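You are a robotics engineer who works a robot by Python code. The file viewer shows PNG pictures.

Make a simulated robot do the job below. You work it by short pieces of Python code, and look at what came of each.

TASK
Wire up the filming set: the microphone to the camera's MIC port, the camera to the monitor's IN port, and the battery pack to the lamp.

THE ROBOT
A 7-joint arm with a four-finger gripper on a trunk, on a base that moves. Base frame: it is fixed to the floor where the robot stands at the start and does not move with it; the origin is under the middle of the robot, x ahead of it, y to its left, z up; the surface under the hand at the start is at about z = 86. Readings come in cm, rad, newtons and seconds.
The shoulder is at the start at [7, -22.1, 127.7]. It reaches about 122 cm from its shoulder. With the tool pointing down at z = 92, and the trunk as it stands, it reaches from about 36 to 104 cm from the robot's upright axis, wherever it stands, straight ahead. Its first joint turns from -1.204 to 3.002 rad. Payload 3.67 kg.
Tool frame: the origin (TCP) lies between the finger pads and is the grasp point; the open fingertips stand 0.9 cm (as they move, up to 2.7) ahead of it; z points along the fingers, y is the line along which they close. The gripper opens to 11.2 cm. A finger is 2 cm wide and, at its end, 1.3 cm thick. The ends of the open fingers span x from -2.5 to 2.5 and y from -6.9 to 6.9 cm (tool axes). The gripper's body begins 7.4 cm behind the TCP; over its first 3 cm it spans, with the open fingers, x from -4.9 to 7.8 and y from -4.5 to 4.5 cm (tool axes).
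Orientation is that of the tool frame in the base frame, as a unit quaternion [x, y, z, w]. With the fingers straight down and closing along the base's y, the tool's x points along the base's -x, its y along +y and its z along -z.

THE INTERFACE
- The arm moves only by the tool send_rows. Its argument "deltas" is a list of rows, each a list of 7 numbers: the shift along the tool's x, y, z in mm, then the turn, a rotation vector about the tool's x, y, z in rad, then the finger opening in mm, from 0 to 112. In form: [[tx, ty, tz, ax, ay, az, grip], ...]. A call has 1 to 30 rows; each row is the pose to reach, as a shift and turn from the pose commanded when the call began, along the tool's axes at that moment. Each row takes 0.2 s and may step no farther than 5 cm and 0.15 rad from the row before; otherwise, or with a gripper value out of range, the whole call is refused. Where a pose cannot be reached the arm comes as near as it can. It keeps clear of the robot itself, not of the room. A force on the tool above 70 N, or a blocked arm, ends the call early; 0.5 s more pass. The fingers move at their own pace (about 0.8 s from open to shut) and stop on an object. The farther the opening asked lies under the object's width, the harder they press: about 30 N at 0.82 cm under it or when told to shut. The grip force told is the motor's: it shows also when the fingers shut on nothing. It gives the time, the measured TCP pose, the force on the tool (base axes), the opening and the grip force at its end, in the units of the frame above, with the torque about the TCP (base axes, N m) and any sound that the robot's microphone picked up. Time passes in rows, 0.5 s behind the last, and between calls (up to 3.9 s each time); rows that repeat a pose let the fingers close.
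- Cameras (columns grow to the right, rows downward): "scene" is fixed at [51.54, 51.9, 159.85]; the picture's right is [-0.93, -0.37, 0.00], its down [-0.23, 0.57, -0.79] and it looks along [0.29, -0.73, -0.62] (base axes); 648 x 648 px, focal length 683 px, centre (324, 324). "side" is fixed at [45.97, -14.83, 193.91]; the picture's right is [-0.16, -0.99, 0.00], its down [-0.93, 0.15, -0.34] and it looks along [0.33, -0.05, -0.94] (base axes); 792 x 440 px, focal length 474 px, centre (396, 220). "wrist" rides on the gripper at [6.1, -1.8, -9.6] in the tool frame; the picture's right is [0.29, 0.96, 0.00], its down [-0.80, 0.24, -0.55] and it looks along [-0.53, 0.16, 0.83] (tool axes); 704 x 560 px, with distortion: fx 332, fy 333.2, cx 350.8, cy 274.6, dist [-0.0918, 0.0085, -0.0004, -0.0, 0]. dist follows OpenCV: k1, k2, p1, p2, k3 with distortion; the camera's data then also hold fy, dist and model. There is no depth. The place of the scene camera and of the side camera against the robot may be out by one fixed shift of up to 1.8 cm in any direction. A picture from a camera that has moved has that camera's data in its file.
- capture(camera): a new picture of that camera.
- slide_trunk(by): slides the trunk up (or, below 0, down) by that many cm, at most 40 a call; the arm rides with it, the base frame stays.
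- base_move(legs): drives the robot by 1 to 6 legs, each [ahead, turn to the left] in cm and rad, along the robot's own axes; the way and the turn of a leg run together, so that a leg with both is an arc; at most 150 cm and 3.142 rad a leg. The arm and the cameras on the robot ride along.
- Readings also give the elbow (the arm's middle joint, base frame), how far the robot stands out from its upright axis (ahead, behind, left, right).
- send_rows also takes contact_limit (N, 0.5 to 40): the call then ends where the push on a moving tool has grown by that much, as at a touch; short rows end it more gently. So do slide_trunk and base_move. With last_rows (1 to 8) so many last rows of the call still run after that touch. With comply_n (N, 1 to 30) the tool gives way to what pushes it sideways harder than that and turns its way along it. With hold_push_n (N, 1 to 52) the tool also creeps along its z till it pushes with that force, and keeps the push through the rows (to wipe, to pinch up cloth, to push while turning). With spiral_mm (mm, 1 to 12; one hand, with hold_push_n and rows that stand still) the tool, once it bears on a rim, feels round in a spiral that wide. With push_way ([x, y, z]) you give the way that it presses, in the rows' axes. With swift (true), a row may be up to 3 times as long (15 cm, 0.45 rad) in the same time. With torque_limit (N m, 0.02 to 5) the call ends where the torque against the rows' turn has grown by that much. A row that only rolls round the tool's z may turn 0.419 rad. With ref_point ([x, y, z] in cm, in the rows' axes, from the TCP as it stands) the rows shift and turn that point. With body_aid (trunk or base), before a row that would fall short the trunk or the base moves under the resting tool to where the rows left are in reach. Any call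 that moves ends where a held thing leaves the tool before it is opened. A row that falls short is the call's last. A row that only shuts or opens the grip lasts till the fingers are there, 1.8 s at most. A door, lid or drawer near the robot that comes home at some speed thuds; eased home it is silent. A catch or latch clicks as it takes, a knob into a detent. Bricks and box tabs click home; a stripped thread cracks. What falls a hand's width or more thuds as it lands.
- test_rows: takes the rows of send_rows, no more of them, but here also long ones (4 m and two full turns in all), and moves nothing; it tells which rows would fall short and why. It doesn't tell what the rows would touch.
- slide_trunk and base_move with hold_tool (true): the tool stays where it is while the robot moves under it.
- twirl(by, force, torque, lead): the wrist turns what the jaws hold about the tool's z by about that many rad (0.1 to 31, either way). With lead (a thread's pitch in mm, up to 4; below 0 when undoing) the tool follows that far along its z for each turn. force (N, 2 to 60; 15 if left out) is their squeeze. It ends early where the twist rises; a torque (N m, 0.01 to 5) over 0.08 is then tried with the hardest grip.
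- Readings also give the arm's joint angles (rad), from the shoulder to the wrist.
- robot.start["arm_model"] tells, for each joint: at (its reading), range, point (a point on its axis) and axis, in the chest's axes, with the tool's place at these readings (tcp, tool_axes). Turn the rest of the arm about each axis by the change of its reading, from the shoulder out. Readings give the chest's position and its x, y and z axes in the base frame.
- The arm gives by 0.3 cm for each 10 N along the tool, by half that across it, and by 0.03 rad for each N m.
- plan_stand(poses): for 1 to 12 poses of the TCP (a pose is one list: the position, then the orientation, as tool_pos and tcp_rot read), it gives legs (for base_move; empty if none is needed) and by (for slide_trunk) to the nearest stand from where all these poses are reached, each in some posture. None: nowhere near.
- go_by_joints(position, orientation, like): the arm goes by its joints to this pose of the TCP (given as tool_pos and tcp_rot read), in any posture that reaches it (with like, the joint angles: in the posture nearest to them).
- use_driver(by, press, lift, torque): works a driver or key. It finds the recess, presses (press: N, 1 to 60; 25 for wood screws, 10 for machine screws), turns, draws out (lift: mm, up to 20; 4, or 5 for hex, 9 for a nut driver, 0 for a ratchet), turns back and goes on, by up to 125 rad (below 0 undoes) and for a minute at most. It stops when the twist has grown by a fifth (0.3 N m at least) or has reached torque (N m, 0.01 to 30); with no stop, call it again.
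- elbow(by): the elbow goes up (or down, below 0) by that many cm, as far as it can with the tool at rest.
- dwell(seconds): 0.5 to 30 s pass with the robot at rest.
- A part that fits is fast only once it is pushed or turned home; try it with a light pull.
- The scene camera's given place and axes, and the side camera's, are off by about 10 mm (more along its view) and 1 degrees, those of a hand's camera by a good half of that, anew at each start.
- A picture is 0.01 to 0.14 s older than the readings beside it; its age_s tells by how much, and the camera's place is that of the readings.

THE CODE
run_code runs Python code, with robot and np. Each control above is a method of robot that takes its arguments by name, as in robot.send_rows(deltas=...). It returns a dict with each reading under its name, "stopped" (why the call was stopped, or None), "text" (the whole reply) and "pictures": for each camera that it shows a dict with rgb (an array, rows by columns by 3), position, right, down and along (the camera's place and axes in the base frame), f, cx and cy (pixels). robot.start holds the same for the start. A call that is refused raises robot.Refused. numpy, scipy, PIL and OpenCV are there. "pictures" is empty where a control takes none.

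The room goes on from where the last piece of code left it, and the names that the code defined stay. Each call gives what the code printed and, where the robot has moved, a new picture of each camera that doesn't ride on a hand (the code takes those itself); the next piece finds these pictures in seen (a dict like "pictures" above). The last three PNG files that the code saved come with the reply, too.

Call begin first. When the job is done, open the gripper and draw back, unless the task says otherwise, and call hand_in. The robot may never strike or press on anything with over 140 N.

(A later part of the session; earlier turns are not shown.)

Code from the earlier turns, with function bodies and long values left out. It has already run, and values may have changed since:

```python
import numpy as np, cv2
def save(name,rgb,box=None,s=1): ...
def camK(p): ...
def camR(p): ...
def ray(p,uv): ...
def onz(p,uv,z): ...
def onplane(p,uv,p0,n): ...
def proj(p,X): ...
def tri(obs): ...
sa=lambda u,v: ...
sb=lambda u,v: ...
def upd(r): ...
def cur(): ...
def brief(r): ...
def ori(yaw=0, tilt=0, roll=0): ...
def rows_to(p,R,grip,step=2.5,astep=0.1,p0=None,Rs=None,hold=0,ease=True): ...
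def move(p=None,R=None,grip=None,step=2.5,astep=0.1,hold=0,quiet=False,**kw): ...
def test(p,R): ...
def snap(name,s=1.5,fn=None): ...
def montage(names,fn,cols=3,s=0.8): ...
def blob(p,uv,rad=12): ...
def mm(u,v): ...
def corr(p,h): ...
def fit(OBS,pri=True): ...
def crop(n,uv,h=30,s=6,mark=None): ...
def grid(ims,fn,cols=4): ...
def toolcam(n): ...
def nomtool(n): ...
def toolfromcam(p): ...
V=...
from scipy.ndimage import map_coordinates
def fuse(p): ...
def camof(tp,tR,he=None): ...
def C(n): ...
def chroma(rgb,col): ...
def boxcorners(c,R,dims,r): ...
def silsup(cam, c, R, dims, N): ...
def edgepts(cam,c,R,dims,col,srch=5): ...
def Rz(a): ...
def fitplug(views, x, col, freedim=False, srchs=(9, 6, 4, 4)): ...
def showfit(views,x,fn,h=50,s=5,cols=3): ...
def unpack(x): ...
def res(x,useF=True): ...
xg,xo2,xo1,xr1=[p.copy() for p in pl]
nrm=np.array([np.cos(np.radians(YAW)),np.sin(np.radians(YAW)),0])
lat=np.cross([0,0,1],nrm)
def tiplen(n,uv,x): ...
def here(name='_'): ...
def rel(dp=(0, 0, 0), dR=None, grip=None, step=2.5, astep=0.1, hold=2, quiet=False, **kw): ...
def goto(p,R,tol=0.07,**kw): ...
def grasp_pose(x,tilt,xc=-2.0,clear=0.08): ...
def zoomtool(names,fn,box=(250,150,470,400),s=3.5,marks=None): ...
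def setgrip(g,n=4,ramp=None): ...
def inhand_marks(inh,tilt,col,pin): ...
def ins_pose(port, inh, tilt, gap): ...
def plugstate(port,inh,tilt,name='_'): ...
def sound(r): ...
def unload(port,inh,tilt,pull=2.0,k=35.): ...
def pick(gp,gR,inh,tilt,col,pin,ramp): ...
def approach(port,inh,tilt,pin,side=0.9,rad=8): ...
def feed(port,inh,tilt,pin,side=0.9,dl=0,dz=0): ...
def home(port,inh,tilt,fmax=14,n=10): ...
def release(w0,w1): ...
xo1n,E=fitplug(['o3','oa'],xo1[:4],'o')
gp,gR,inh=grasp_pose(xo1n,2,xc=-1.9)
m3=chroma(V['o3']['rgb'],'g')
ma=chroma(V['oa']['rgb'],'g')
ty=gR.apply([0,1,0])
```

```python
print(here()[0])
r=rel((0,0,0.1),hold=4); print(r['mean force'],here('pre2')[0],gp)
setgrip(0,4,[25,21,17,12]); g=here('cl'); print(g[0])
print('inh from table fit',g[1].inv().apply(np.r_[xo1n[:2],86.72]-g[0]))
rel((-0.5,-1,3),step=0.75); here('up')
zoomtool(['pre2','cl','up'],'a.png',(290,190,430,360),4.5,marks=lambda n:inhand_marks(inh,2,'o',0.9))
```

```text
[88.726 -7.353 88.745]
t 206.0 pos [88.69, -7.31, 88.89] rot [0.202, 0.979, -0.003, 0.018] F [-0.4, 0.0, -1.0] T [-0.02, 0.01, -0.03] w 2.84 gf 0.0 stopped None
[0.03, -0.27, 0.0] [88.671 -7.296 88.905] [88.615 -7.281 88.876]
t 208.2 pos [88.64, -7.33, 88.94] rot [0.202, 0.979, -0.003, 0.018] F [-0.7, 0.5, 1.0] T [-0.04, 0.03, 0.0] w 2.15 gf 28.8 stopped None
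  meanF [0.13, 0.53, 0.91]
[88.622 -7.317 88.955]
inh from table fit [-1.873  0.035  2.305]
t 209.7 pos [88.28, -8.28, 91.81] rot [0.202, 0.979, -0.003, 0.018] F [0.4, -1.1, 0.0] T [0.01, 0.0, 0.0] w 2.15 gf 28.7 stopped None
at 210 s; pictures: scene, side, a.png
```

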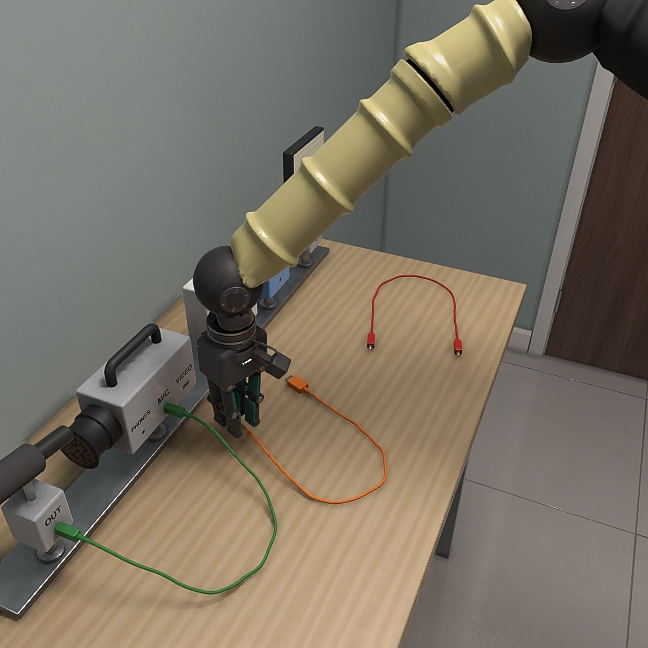

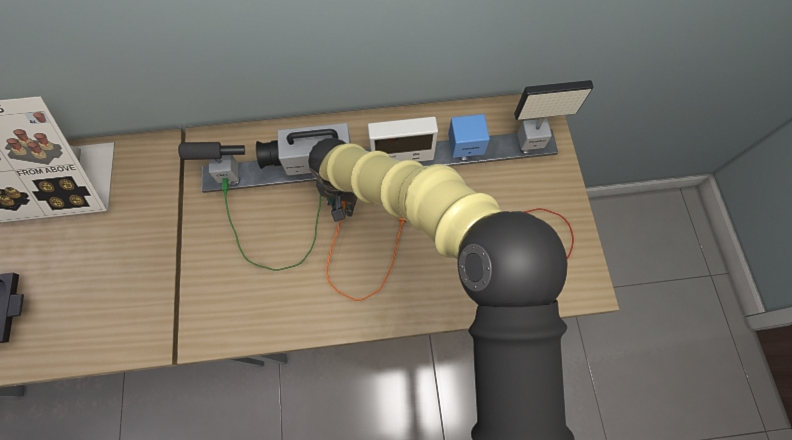

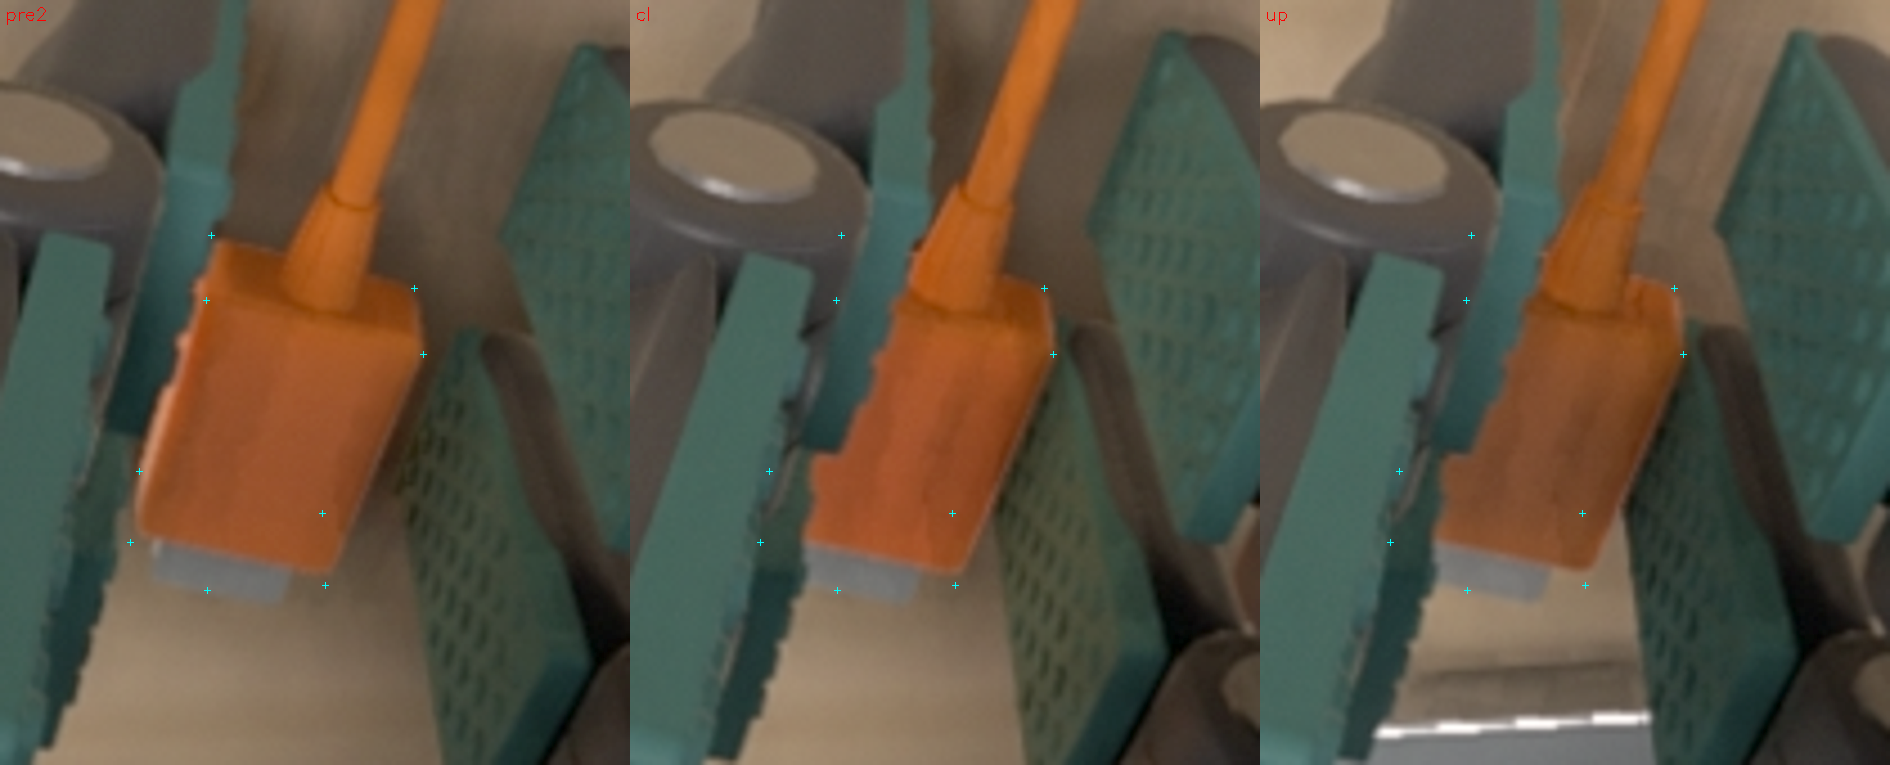

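```python
inh=np.array([-1.83,0.02,2.27])
d=approach('VIDEO',inh,2,0.9,side=0.5,rad=22)
```

```text
[89.241 -8.366 95.825] every row is in reach
t 211.5 pos [89.28, -8.82, 95.91] rot [0.02, 1.0, 0.001, 0.019] F [0.6, -1.2, 0.2] T [0.02, -0.04, 0.01] w 2.15 gf 28.8 stopped None
at [91.095 -8.91  95.829] err [-0.174 -0.018 -0.004] [-0.227 -0.048  0.196] F [-0.2, -0.11, -0.36] w 2.15
[340.102 336.647] (array([340.391, 337.962]), np.float64(213.27567567567564)) [0.001 0.017 0.086]
at [91.426 -8.956 95.747] err [-0.005  0.01   0.078] [ 0.224  0.055 -0.291] F [-0.16, 0.17, -0.25] w 2.15
[341.947 333.244] (array([346.667, 335.071]), np.float64(148.1)) [0.009 0.245 0.055]
at 216 s; pictures: scene, side, a.png
```

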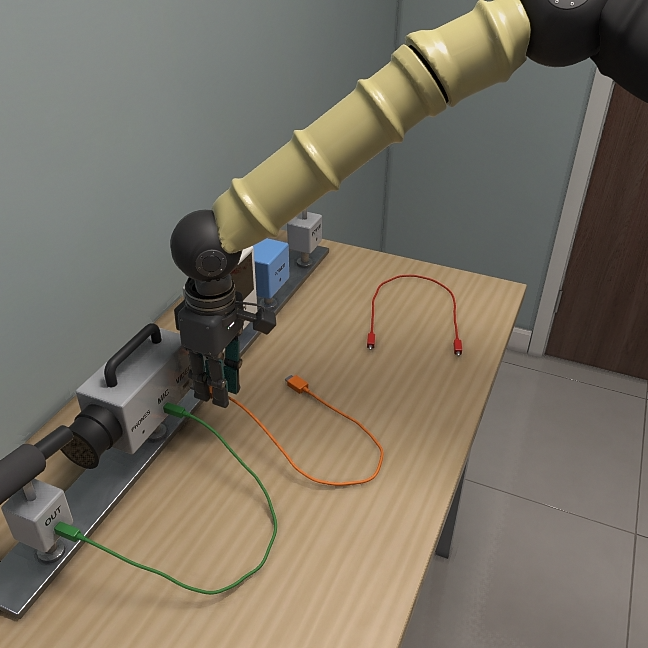

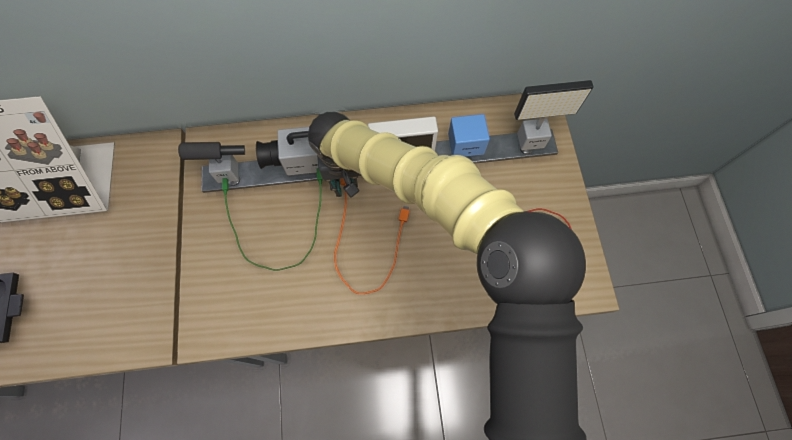

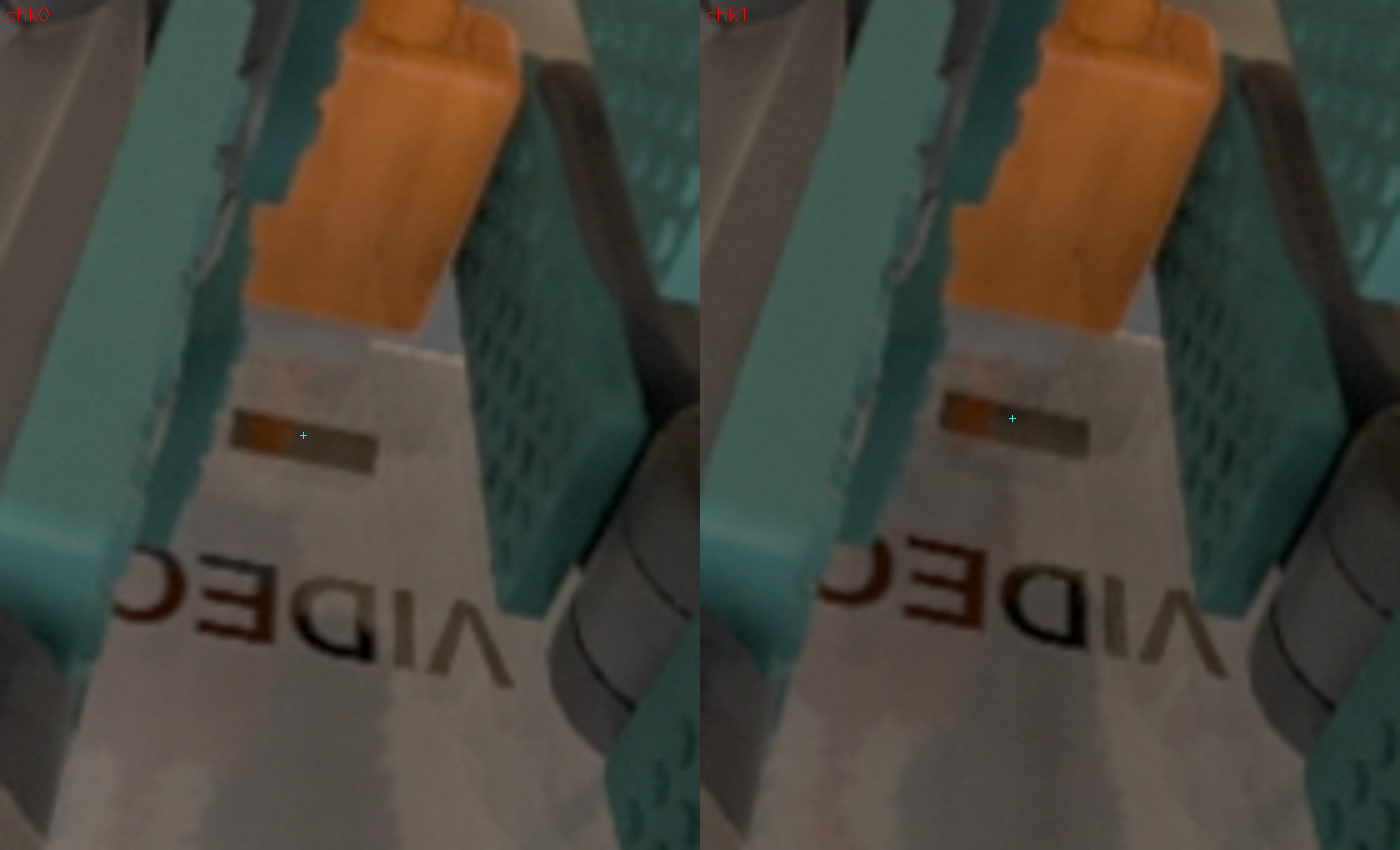

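```python
s=feed('VIDEO',inh,2,0.9,dl=0.0,dz=0.04)
r=upd(robot.dwell(seconds=0.8)); print(r['mean force'],r['torque'])
zoomtool(['i1'],'a.png',(280,250,420,420),5)
```

```text
gap 1.69 lat -0.51 up -0.08 meanF [-0.16, 0.17, -0.25] T [0.01, 0.0, -0.02]
gap 1.72 lat -0.04 up 0.02 meanF [-0.08, 0.1, -0.01] T [0.02, -0.01, -0.03]
t 219.7 pos [92.3, -8.48, 95.82] rot [0.016, 1.0, -0.002, 0.018] F [0.1, 0.1, 0.6] T [0.0, -0.04, 0.02] w 2.15 gf 28.5 stopped stopped in row 10: the force on the tool changed by as much as was asked; the commanded pose now lies on the row's line, as far along as the tool got
gap 0.89 lat -0.07 up -0.01 meanF None T [0.0, -0.04, 0.02]
[]
[0.03, 0.18, 0.41] [0.03, 0.0, 0.02]
at 221 s; pictures: scene, side, a.png
```

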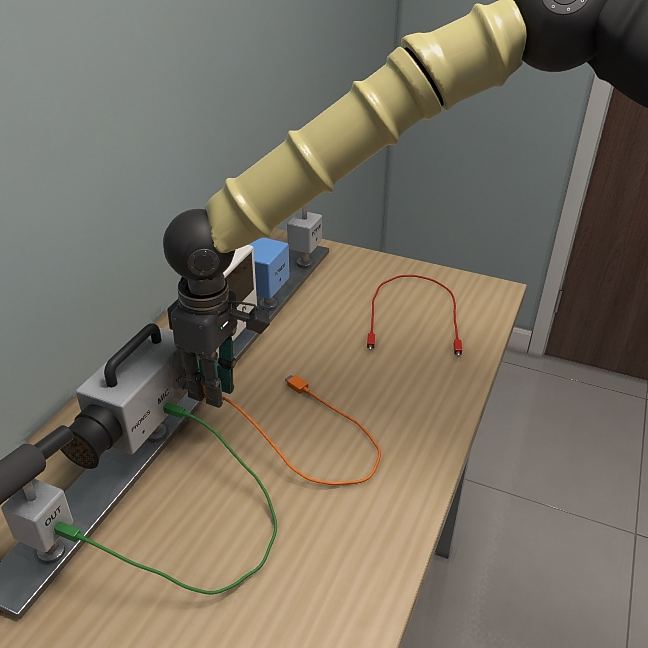

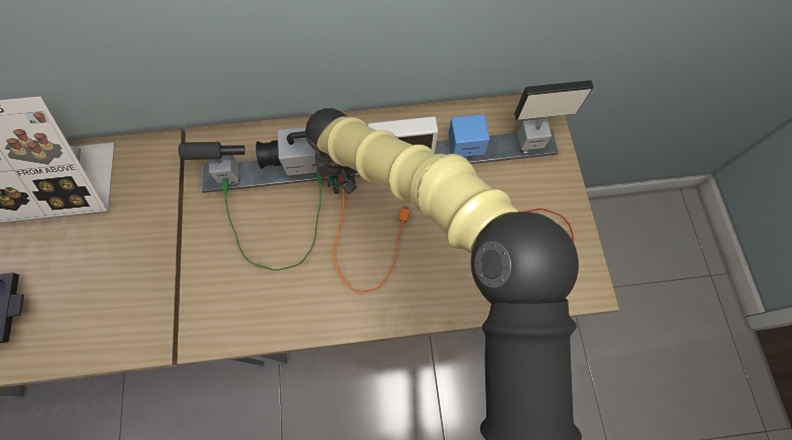

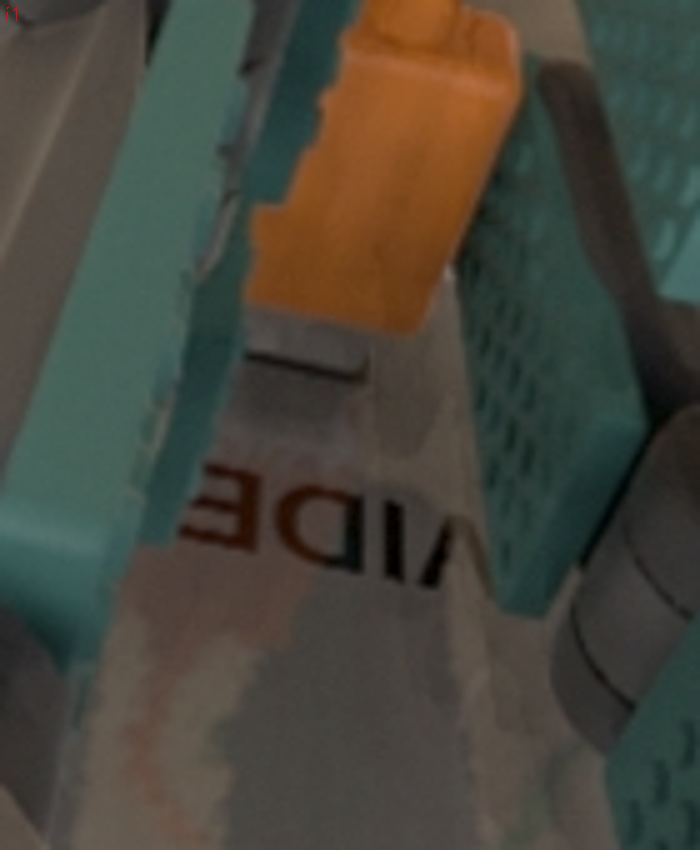

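```python
rel(lat*0.05+[0,0,0.07]-nrm*0.05,step=0.1,hold=4,quiet=True); plugstate('VIDEO',inh,2,'j0')
for i in range(3):
    r=rel(nrm*0.12,step=0.12,hold=5,quiet=True); s=plugstate('VIDEO',inh,2,'j%d'%(i+1)); print(sound(r))
    if -np.array(r['mean force'])@nrm>6: break
zoomtool(['j0','j1','j%d'%(i+1)],'a.png',(310,295,380,345),9)
```

```text
gap 0.95 lat -0.03 up 0.13 meanF [-0.11, -0.02, -0.85] T [-0.03, 0.06, 0.0]
gap 0.88 lat -0.12 up 0.01 meanF [-0.42, 0.55, -3.22] T [0.02, 0.19, 0.02]
[]
gap 0.78 lat -0.04 up 0.08 meanF [-2.51, -0.14, -3.76] T [-0.01, 0.23, 0.01]
[]
gap 0.80 lat -0.06 up 0.03 meanF [-3.65, -0.31, -2.28] T [-0.01, 0.22, -0.01]
[]
at 227 s; pictures: scene, side, a.png
```

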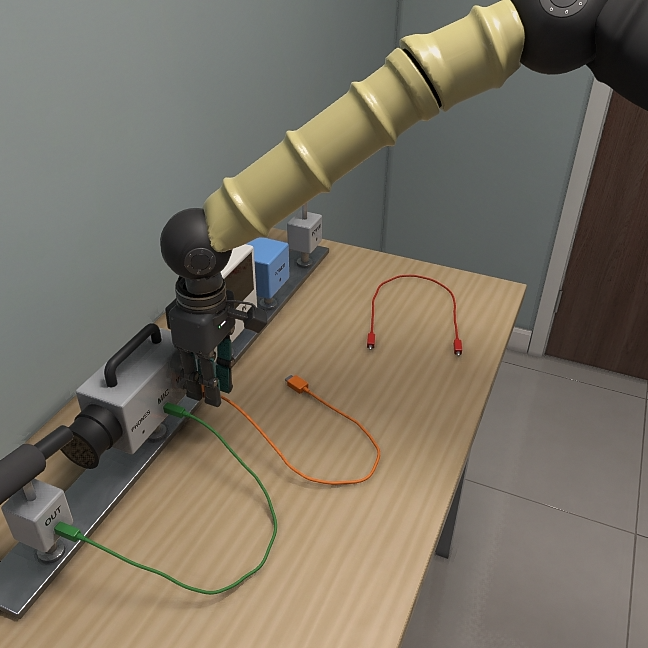

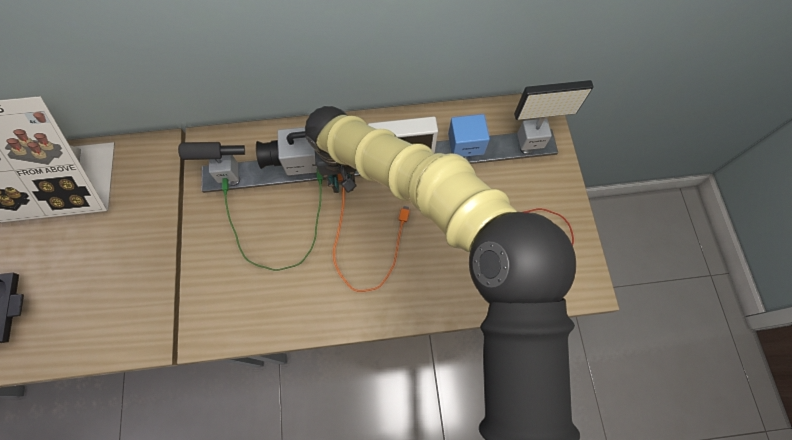

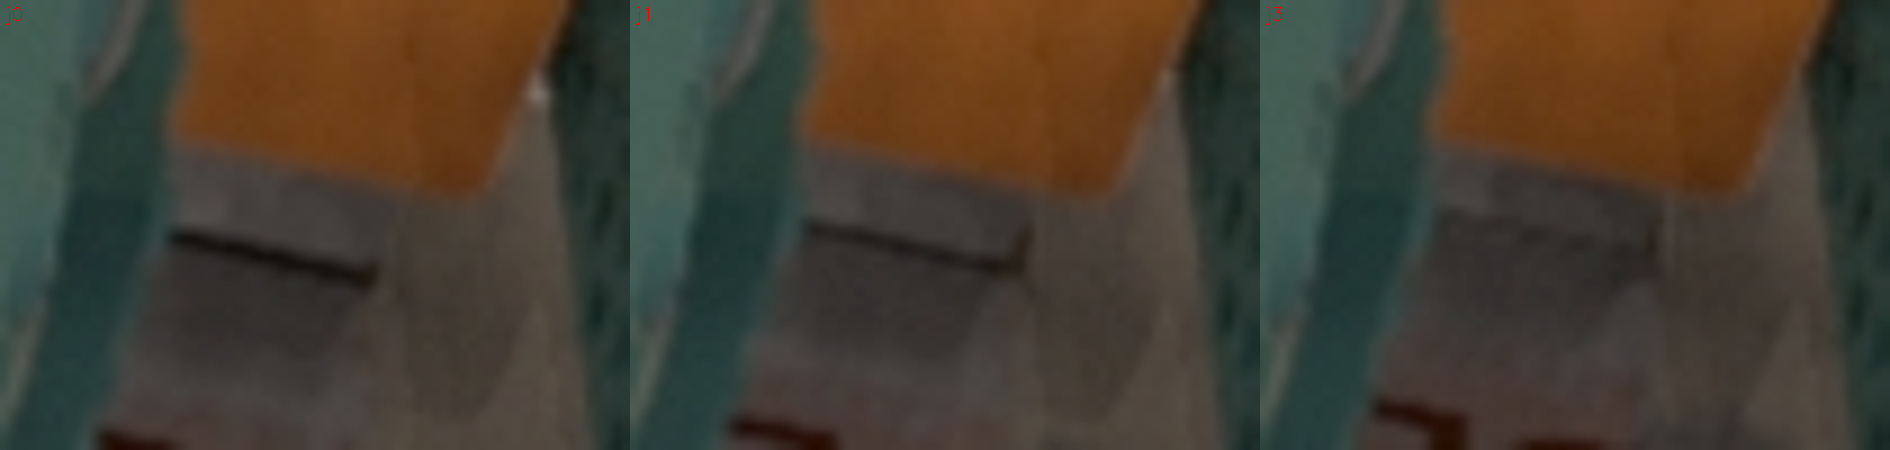

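```python
rel((0,0,-0.04),step=0.1,hold=4,quiet=True); plugstate('VIDEO',inh,2,'i1')
print(home('VIDEO',inh,2,fmax=17))
```

```text
gap 0.80 lat -0.06 up 0.03 meanF [-3.63, -0.45, -2.72] T [0.02, 0.19, 0.01]
gap 0.65 lat 0.04 up -0.03 meanF [-6.37, 0.64, -1.3] T [0.03, 0.21, 0.0]
gap 0.39 lat -0.03 up 0.04 meanF [-10.13, -0.23, -1.04] T [-0.02, 0.29, -0.02]
gap 0.18 lat -0.13 up 0.00 meanF [-8.53, 0.11, -0.8] T [0.02, 0.24, 0.01]
gap 0.00 lat -0.08 up 0.06 meanF [-9.02, 1.06, -0.89] T [0.04, 0.24, 0.0]
['heard: snap']
gap 0.00 lat 0.06 up 0.06 meanF [-14.89, 0.43, -0.09] T [-0.03, 0.29, -0.01]
gap 0.00 lat 0.06 up 0.07 meanF [-18.45, -0.76, 0.3] T [-0.03, 0.35, -0.11]
True
at 235 s; pictures: scene, side, a.png
```

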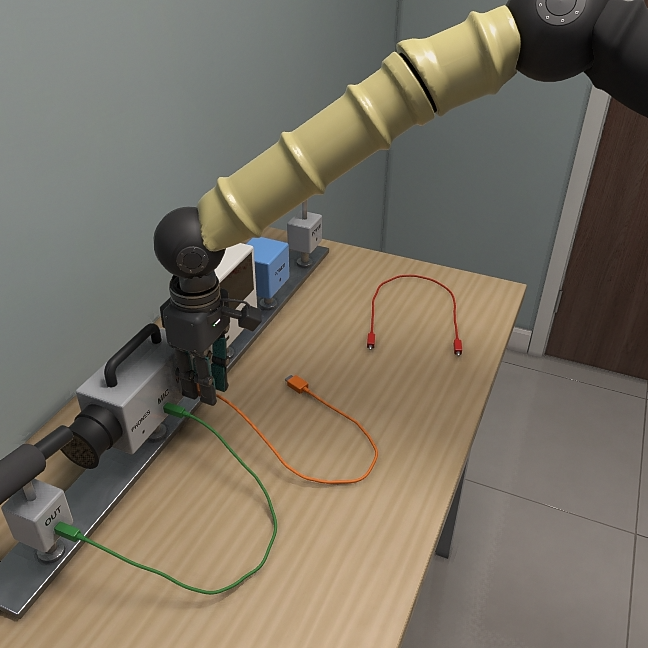

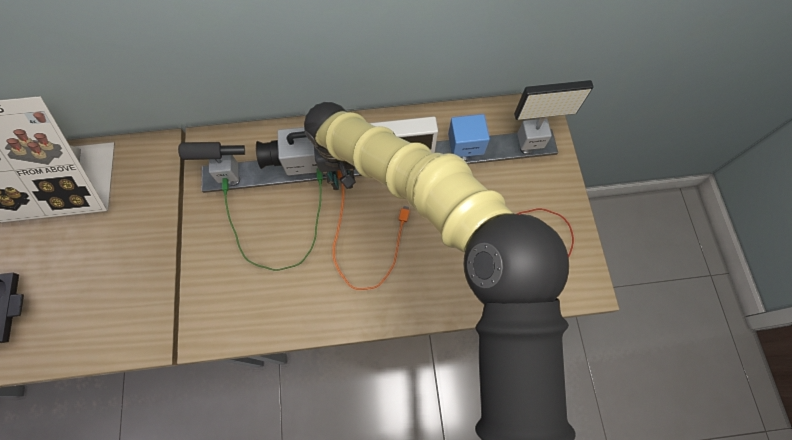

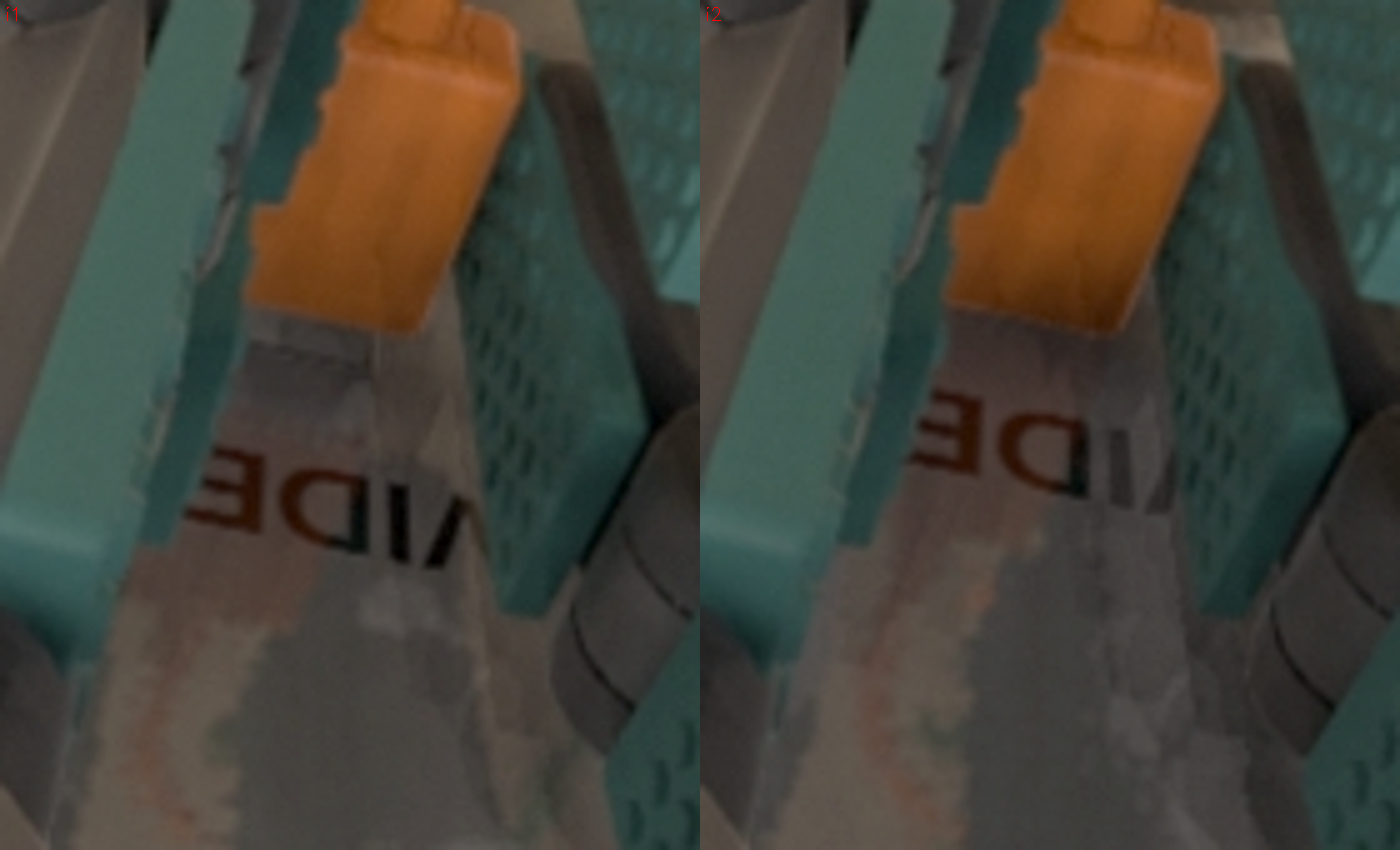

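```python
unload('VIDEO',inh,2)
release(16,32)
zoomtool(['o1','o2'],'a.png',(270,200,450,420),3.5)
move((82,-18,99),ori(-23,0),grip=80,hold=1)
move((82,-20,93),ori(-23,0),hold=3); here('ob')
move((84,-21.5,92),ori(-23,7),hold=3); here('oc')
xo2n,E=fitplug(['ob','oc'],xo2[:4],'o'); showfit(['ob','oc'],xo2n,'b.png',cols=2)
```

```text
gap 0.01 lat 0.01 up -0.00 meanF [-11.65, -0.97, -0.73] T [-0.03, 0.22, -0.09]
gap 0.02 lat 0.05 up 0.02 meanF [-3.07, 0.24, -1.4] T [-0.02, 0.08, -0.04]
gap 0.07 lat 0.04 up -0.01 meanF [1.53, 1.86, -0.32] T [0.02, -0.09, 0.01]
gap 0.07 lat 0.04 up -0.01 meanF [2.14, 1.8, 0.34] T [0.0, -0.03, -0.01]
gap 0.07 lat 0.03 up -0.01 meanF [1.97, 1.96, 0.37] T [0.06, -0.06, 0.05]
t 244.9 pos [93.15, -8.56, 95.84] rot [0.014, 1.0, -0.001, 0.017] F [-0.6, 1.1, 0.2] T [0.01, 0.0, 0.01] w 3.19 gf 0.2 stopped None
  meanF [0.36, 0.6, 0.21]
t 246.5 pos [91.4, -8.62, 98.42] rot [0.014, 1.0, -0.001, 0.017] F [-0.3, 0.8, 0.1] T [0.02, 0.02, -0.04] w 3.19 gf 0.0 stopped None
t 247.9 pos [87.59, -8.38, 99.84] rot [0.014, 1.0, -0.001, 0.017] F [0.4, -0.3, 0.4] T [0.01, 0.03, -0.01] w 3.19 gf 0.1 stopped None
t 249.5 pos [81.99, -17.81, 99.14] rot [0.201, 0.98, -0.002, -0.001] F [0.6, 0.2, -0.2] T [0.01, 0.0, 0.01] w 7.97 gf 0.1 stopped None
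t 250.9 pos [81.84, -20.08, 93.05] rot [0.201, 0.98, -0.001, 0.001] F [0.1, -0.2, -0.7] T [0.02, -0.02, -0.02] w 7.97 gf 0.1 stopped None
t 252.2 pos [84.04, -21.51, 91.89] rot [0.201, 0.978, -0.012, 0.057] F [-1.3, -0.4, 0.2] T [-0.02, -0.02, -0.02] w 7.97 gf 0.0 stopped None
fit [ 84.612 -21.869  86.695 -23.18    2.96    2.03    1.13 ] rms 0.63 [45, 53]
at 252 s; pictures: scene, side, a.png, b.png
```

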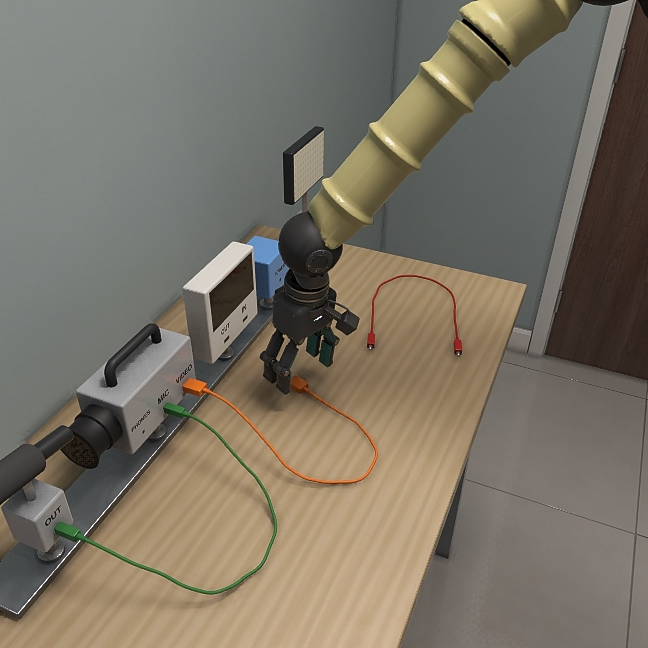

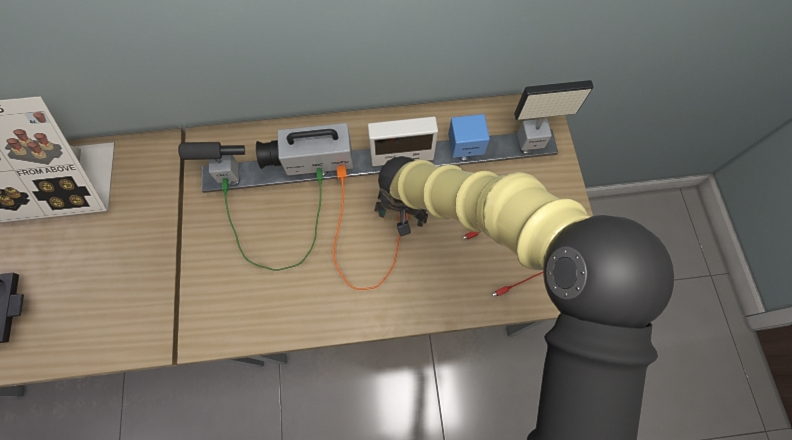

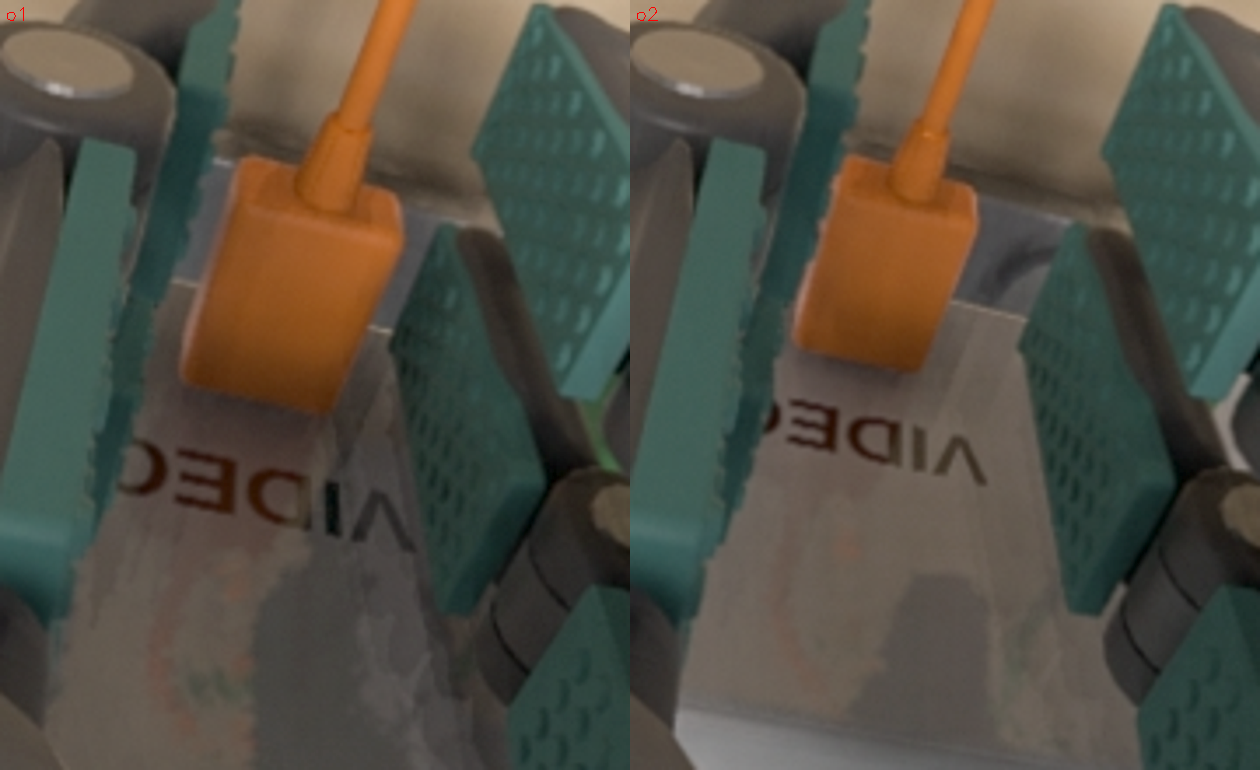

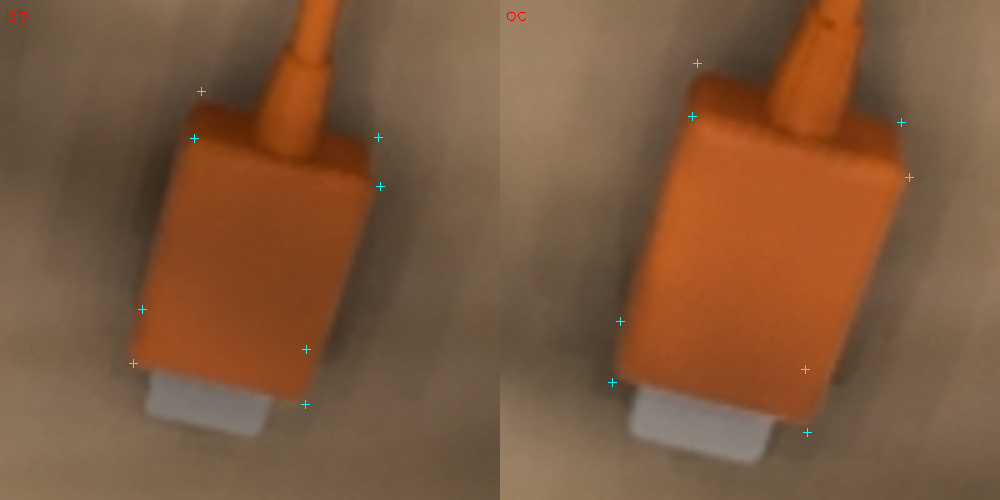

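```python
gp,gR,inh=grasp_pose(xo2n,7,xc=-2.3,clear=0.08); print(gp,inh)
goto(gp+[0,0,2],gR,grip=29,step=1)
def pick(gp,gR,inh,tilt,col,pin,ramp,x):
    fp,fR=here(); rel((gp-fp)*[1,1,0]+[0,0,gp[2]+0.7-fp[2]],step=0.6,hold=1,contact_limit=4)
    fp,fR=here(); r=rel(gp-fp,step=0.15,contact_limit=4)
    if r['stopped']:
        if here()[0][2]>gp[2]+0.1: print('stopped high'); return None
        rel((0,0,0.08),hold=3)
    f1=here('pre2'); print(f1[0],gp)
    setgrip(0,4,ramp); g=here('cl'); print(g[0])
    print('inh from table fit',[f[1].inv().apply(np.r_[x[:2],86.72]-f[0]) for f in (f1,g)])
    rel((0,0,3),step=0.75); here('up')
    zoomtool(['pre2','cl','up'],'a.png',(290,190,430,360),4.5,marks=lambda n:inhand_marks(inh,tilt,col,pin))
    return g
g=pick(gp,gR,inh,7,'o',0.9,[25,21,17,12],xo2n)
```

```text
[ 82.216 -20.843  89.075] [-2.3    0.     2.655]
at [ 82.301 -20.807  91.002] err [-0.085 -0.036  0.073] [ 0.039 -0.234  0.263] F [0.1, -0.11, 0.16] w 2.95
t 255.6 pos [82.12, -20.96, 89.63] rot [0.203, 0.977, -0.013, 0.058] F [-0.3, 0.3, 0.7] T [0.01, -0.01, 0.04] w 2.95 gf 0.0 stopped None
t 257.2 pos [82.11, -20.87, 89.03] rot [0.203, 0.977, -0.013, 0.058] F [-0.4, -0.3, 0.1] T [-0.01, 0.0, 0.0] w 2.95 gf 0.1 stopped None
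[ 82.152 -20.781  89.006] [ 82.216 -20.843  89.075]
t 259.6 pos [82.12, -20.86, 89.08] rot [0.203, 0.977, -0.016, 0.061] F [-0.4, 0.6, 1.3] T [0.0, 0.04, 0.02] w 2.12 gf 28.6 stopped None
  meanF [-0.12, 0.3, 0.83]
[ 82.148 -20.837  89.097]
inh from table fit [array([-2.401, -0.017,  2.588]), array([-2.351,  0.047,  2.694])]
t 261.0 pos [82.19, -20.86, 92.07] rot [0.203, 0.977, -0.016, 0.061] F [-0.4, 0.4, -0.7] T [-0.03, -0.01, 0.02] w 2.12 gf 28.9 stopped None
at 261 s; pictures: scene, side, a.png
```

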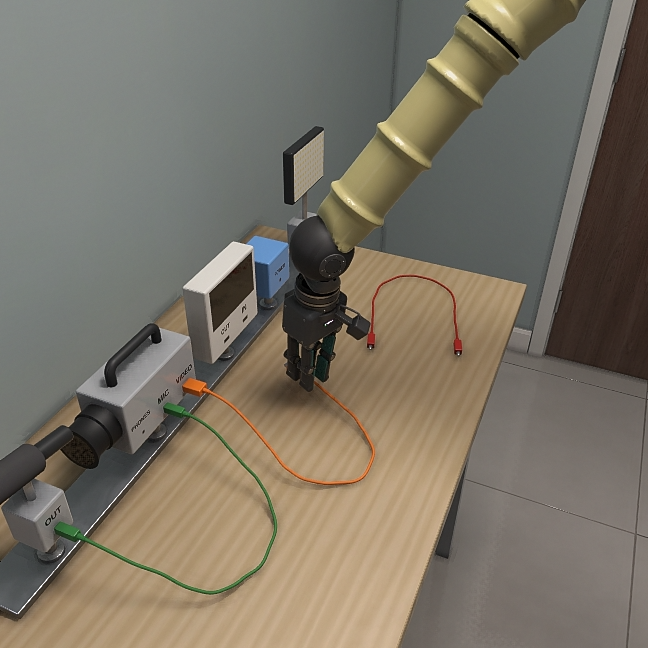

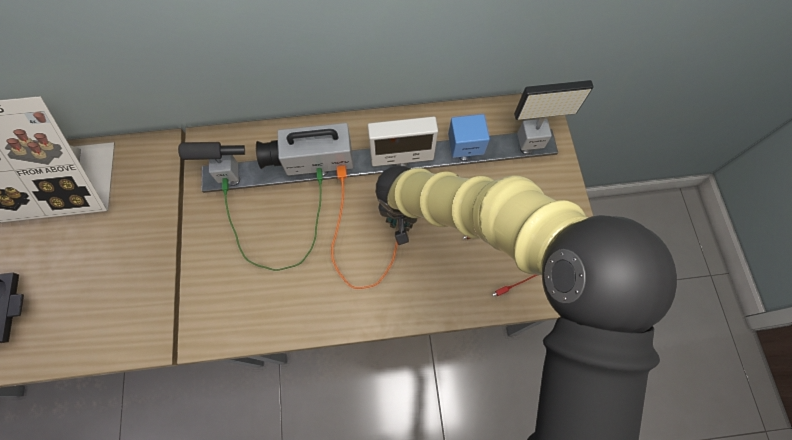

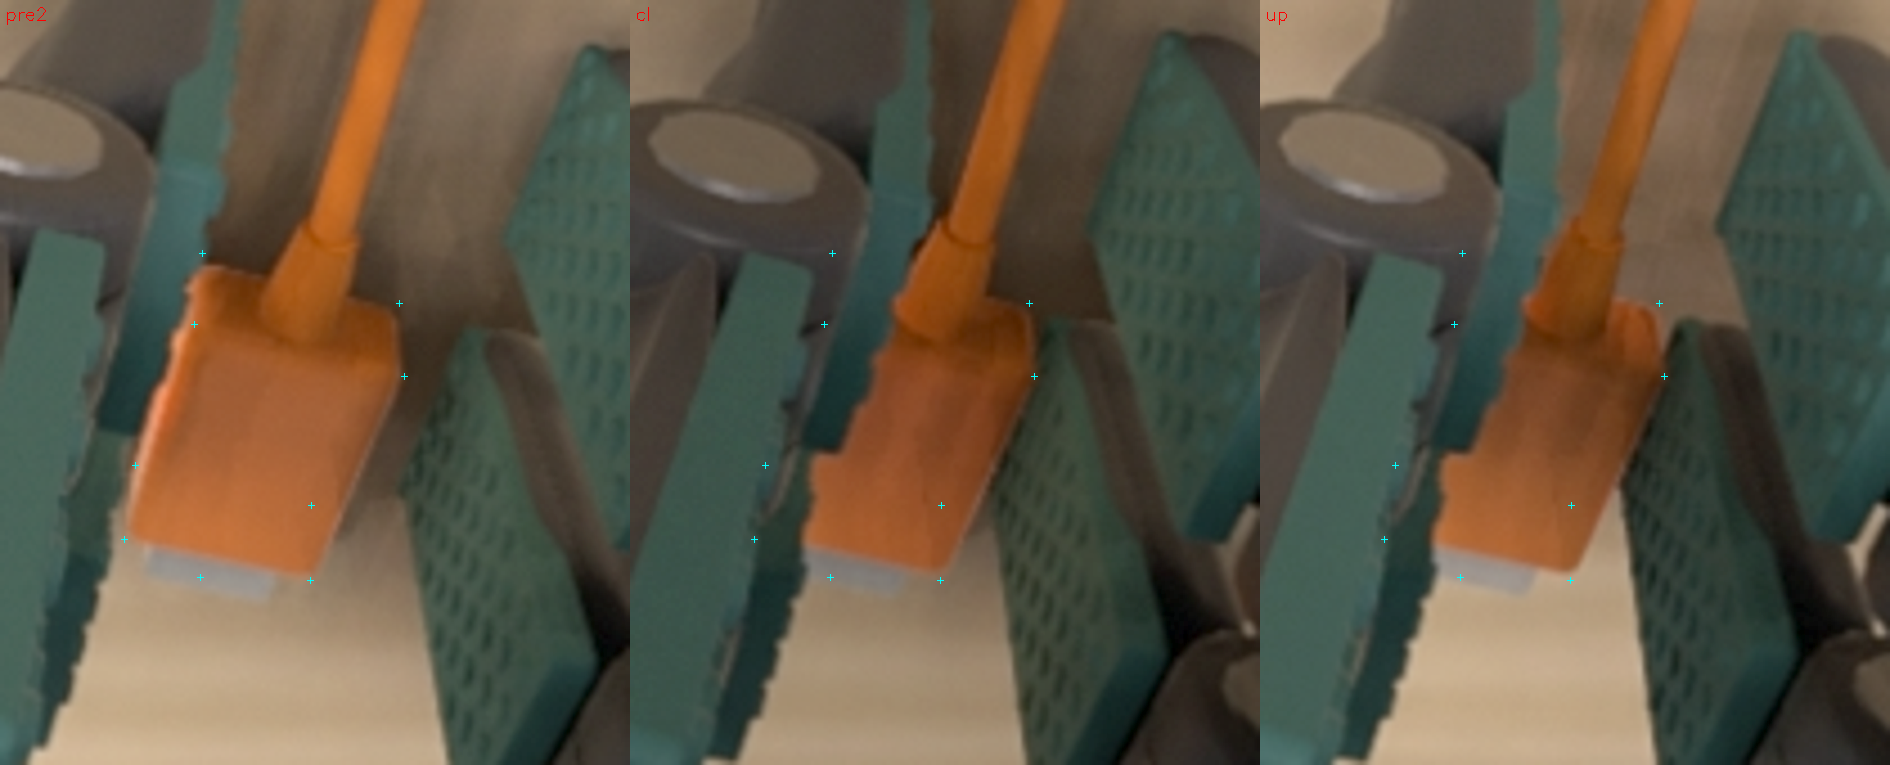

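```python
inh=np.array([-2.35,0.02,2.68])
d=approach('monIN',inh,7,0.9,side=0.5,rad=22)
snap('_',1.5,'b.png')
```

```text
[ 87.841 -26.12   95.994] every row is in reach
t 263.2 pos [87.83, -26.62, 96.05] rot [0.021, 0.998, -0.001, 0.059] F [0.0, -0.4, -0.2] T [0.01, 0.02, -0.02] w 2.12 gf 28.8 stopped None
at [ 89.511 -26.719  95.933] err [0.01  0.037 0.061] [-0.008  0.234  0.219] F [0.21, 0.16, -0.24] w 2.12
[338.384 336.462] (array([323.002, 330.718]), np.float64(898.4639999999999)) [-0.031 -0.856 -0.17 ]
at [ 89.97  -26.69   96.043] err [ 0.051 -0.01  -0.05 ] [ 0.082 -0.364 -0.25 ] F [-0.11, -0.4, 0.46] w 2.12
[338.862 330.433] (array([324.505, 327.459]), np.float64(856.1548387096775)) [-0.028 -0.774  0.01 ]
at 268 s; pictures: scene, side, a.png, b.png
```

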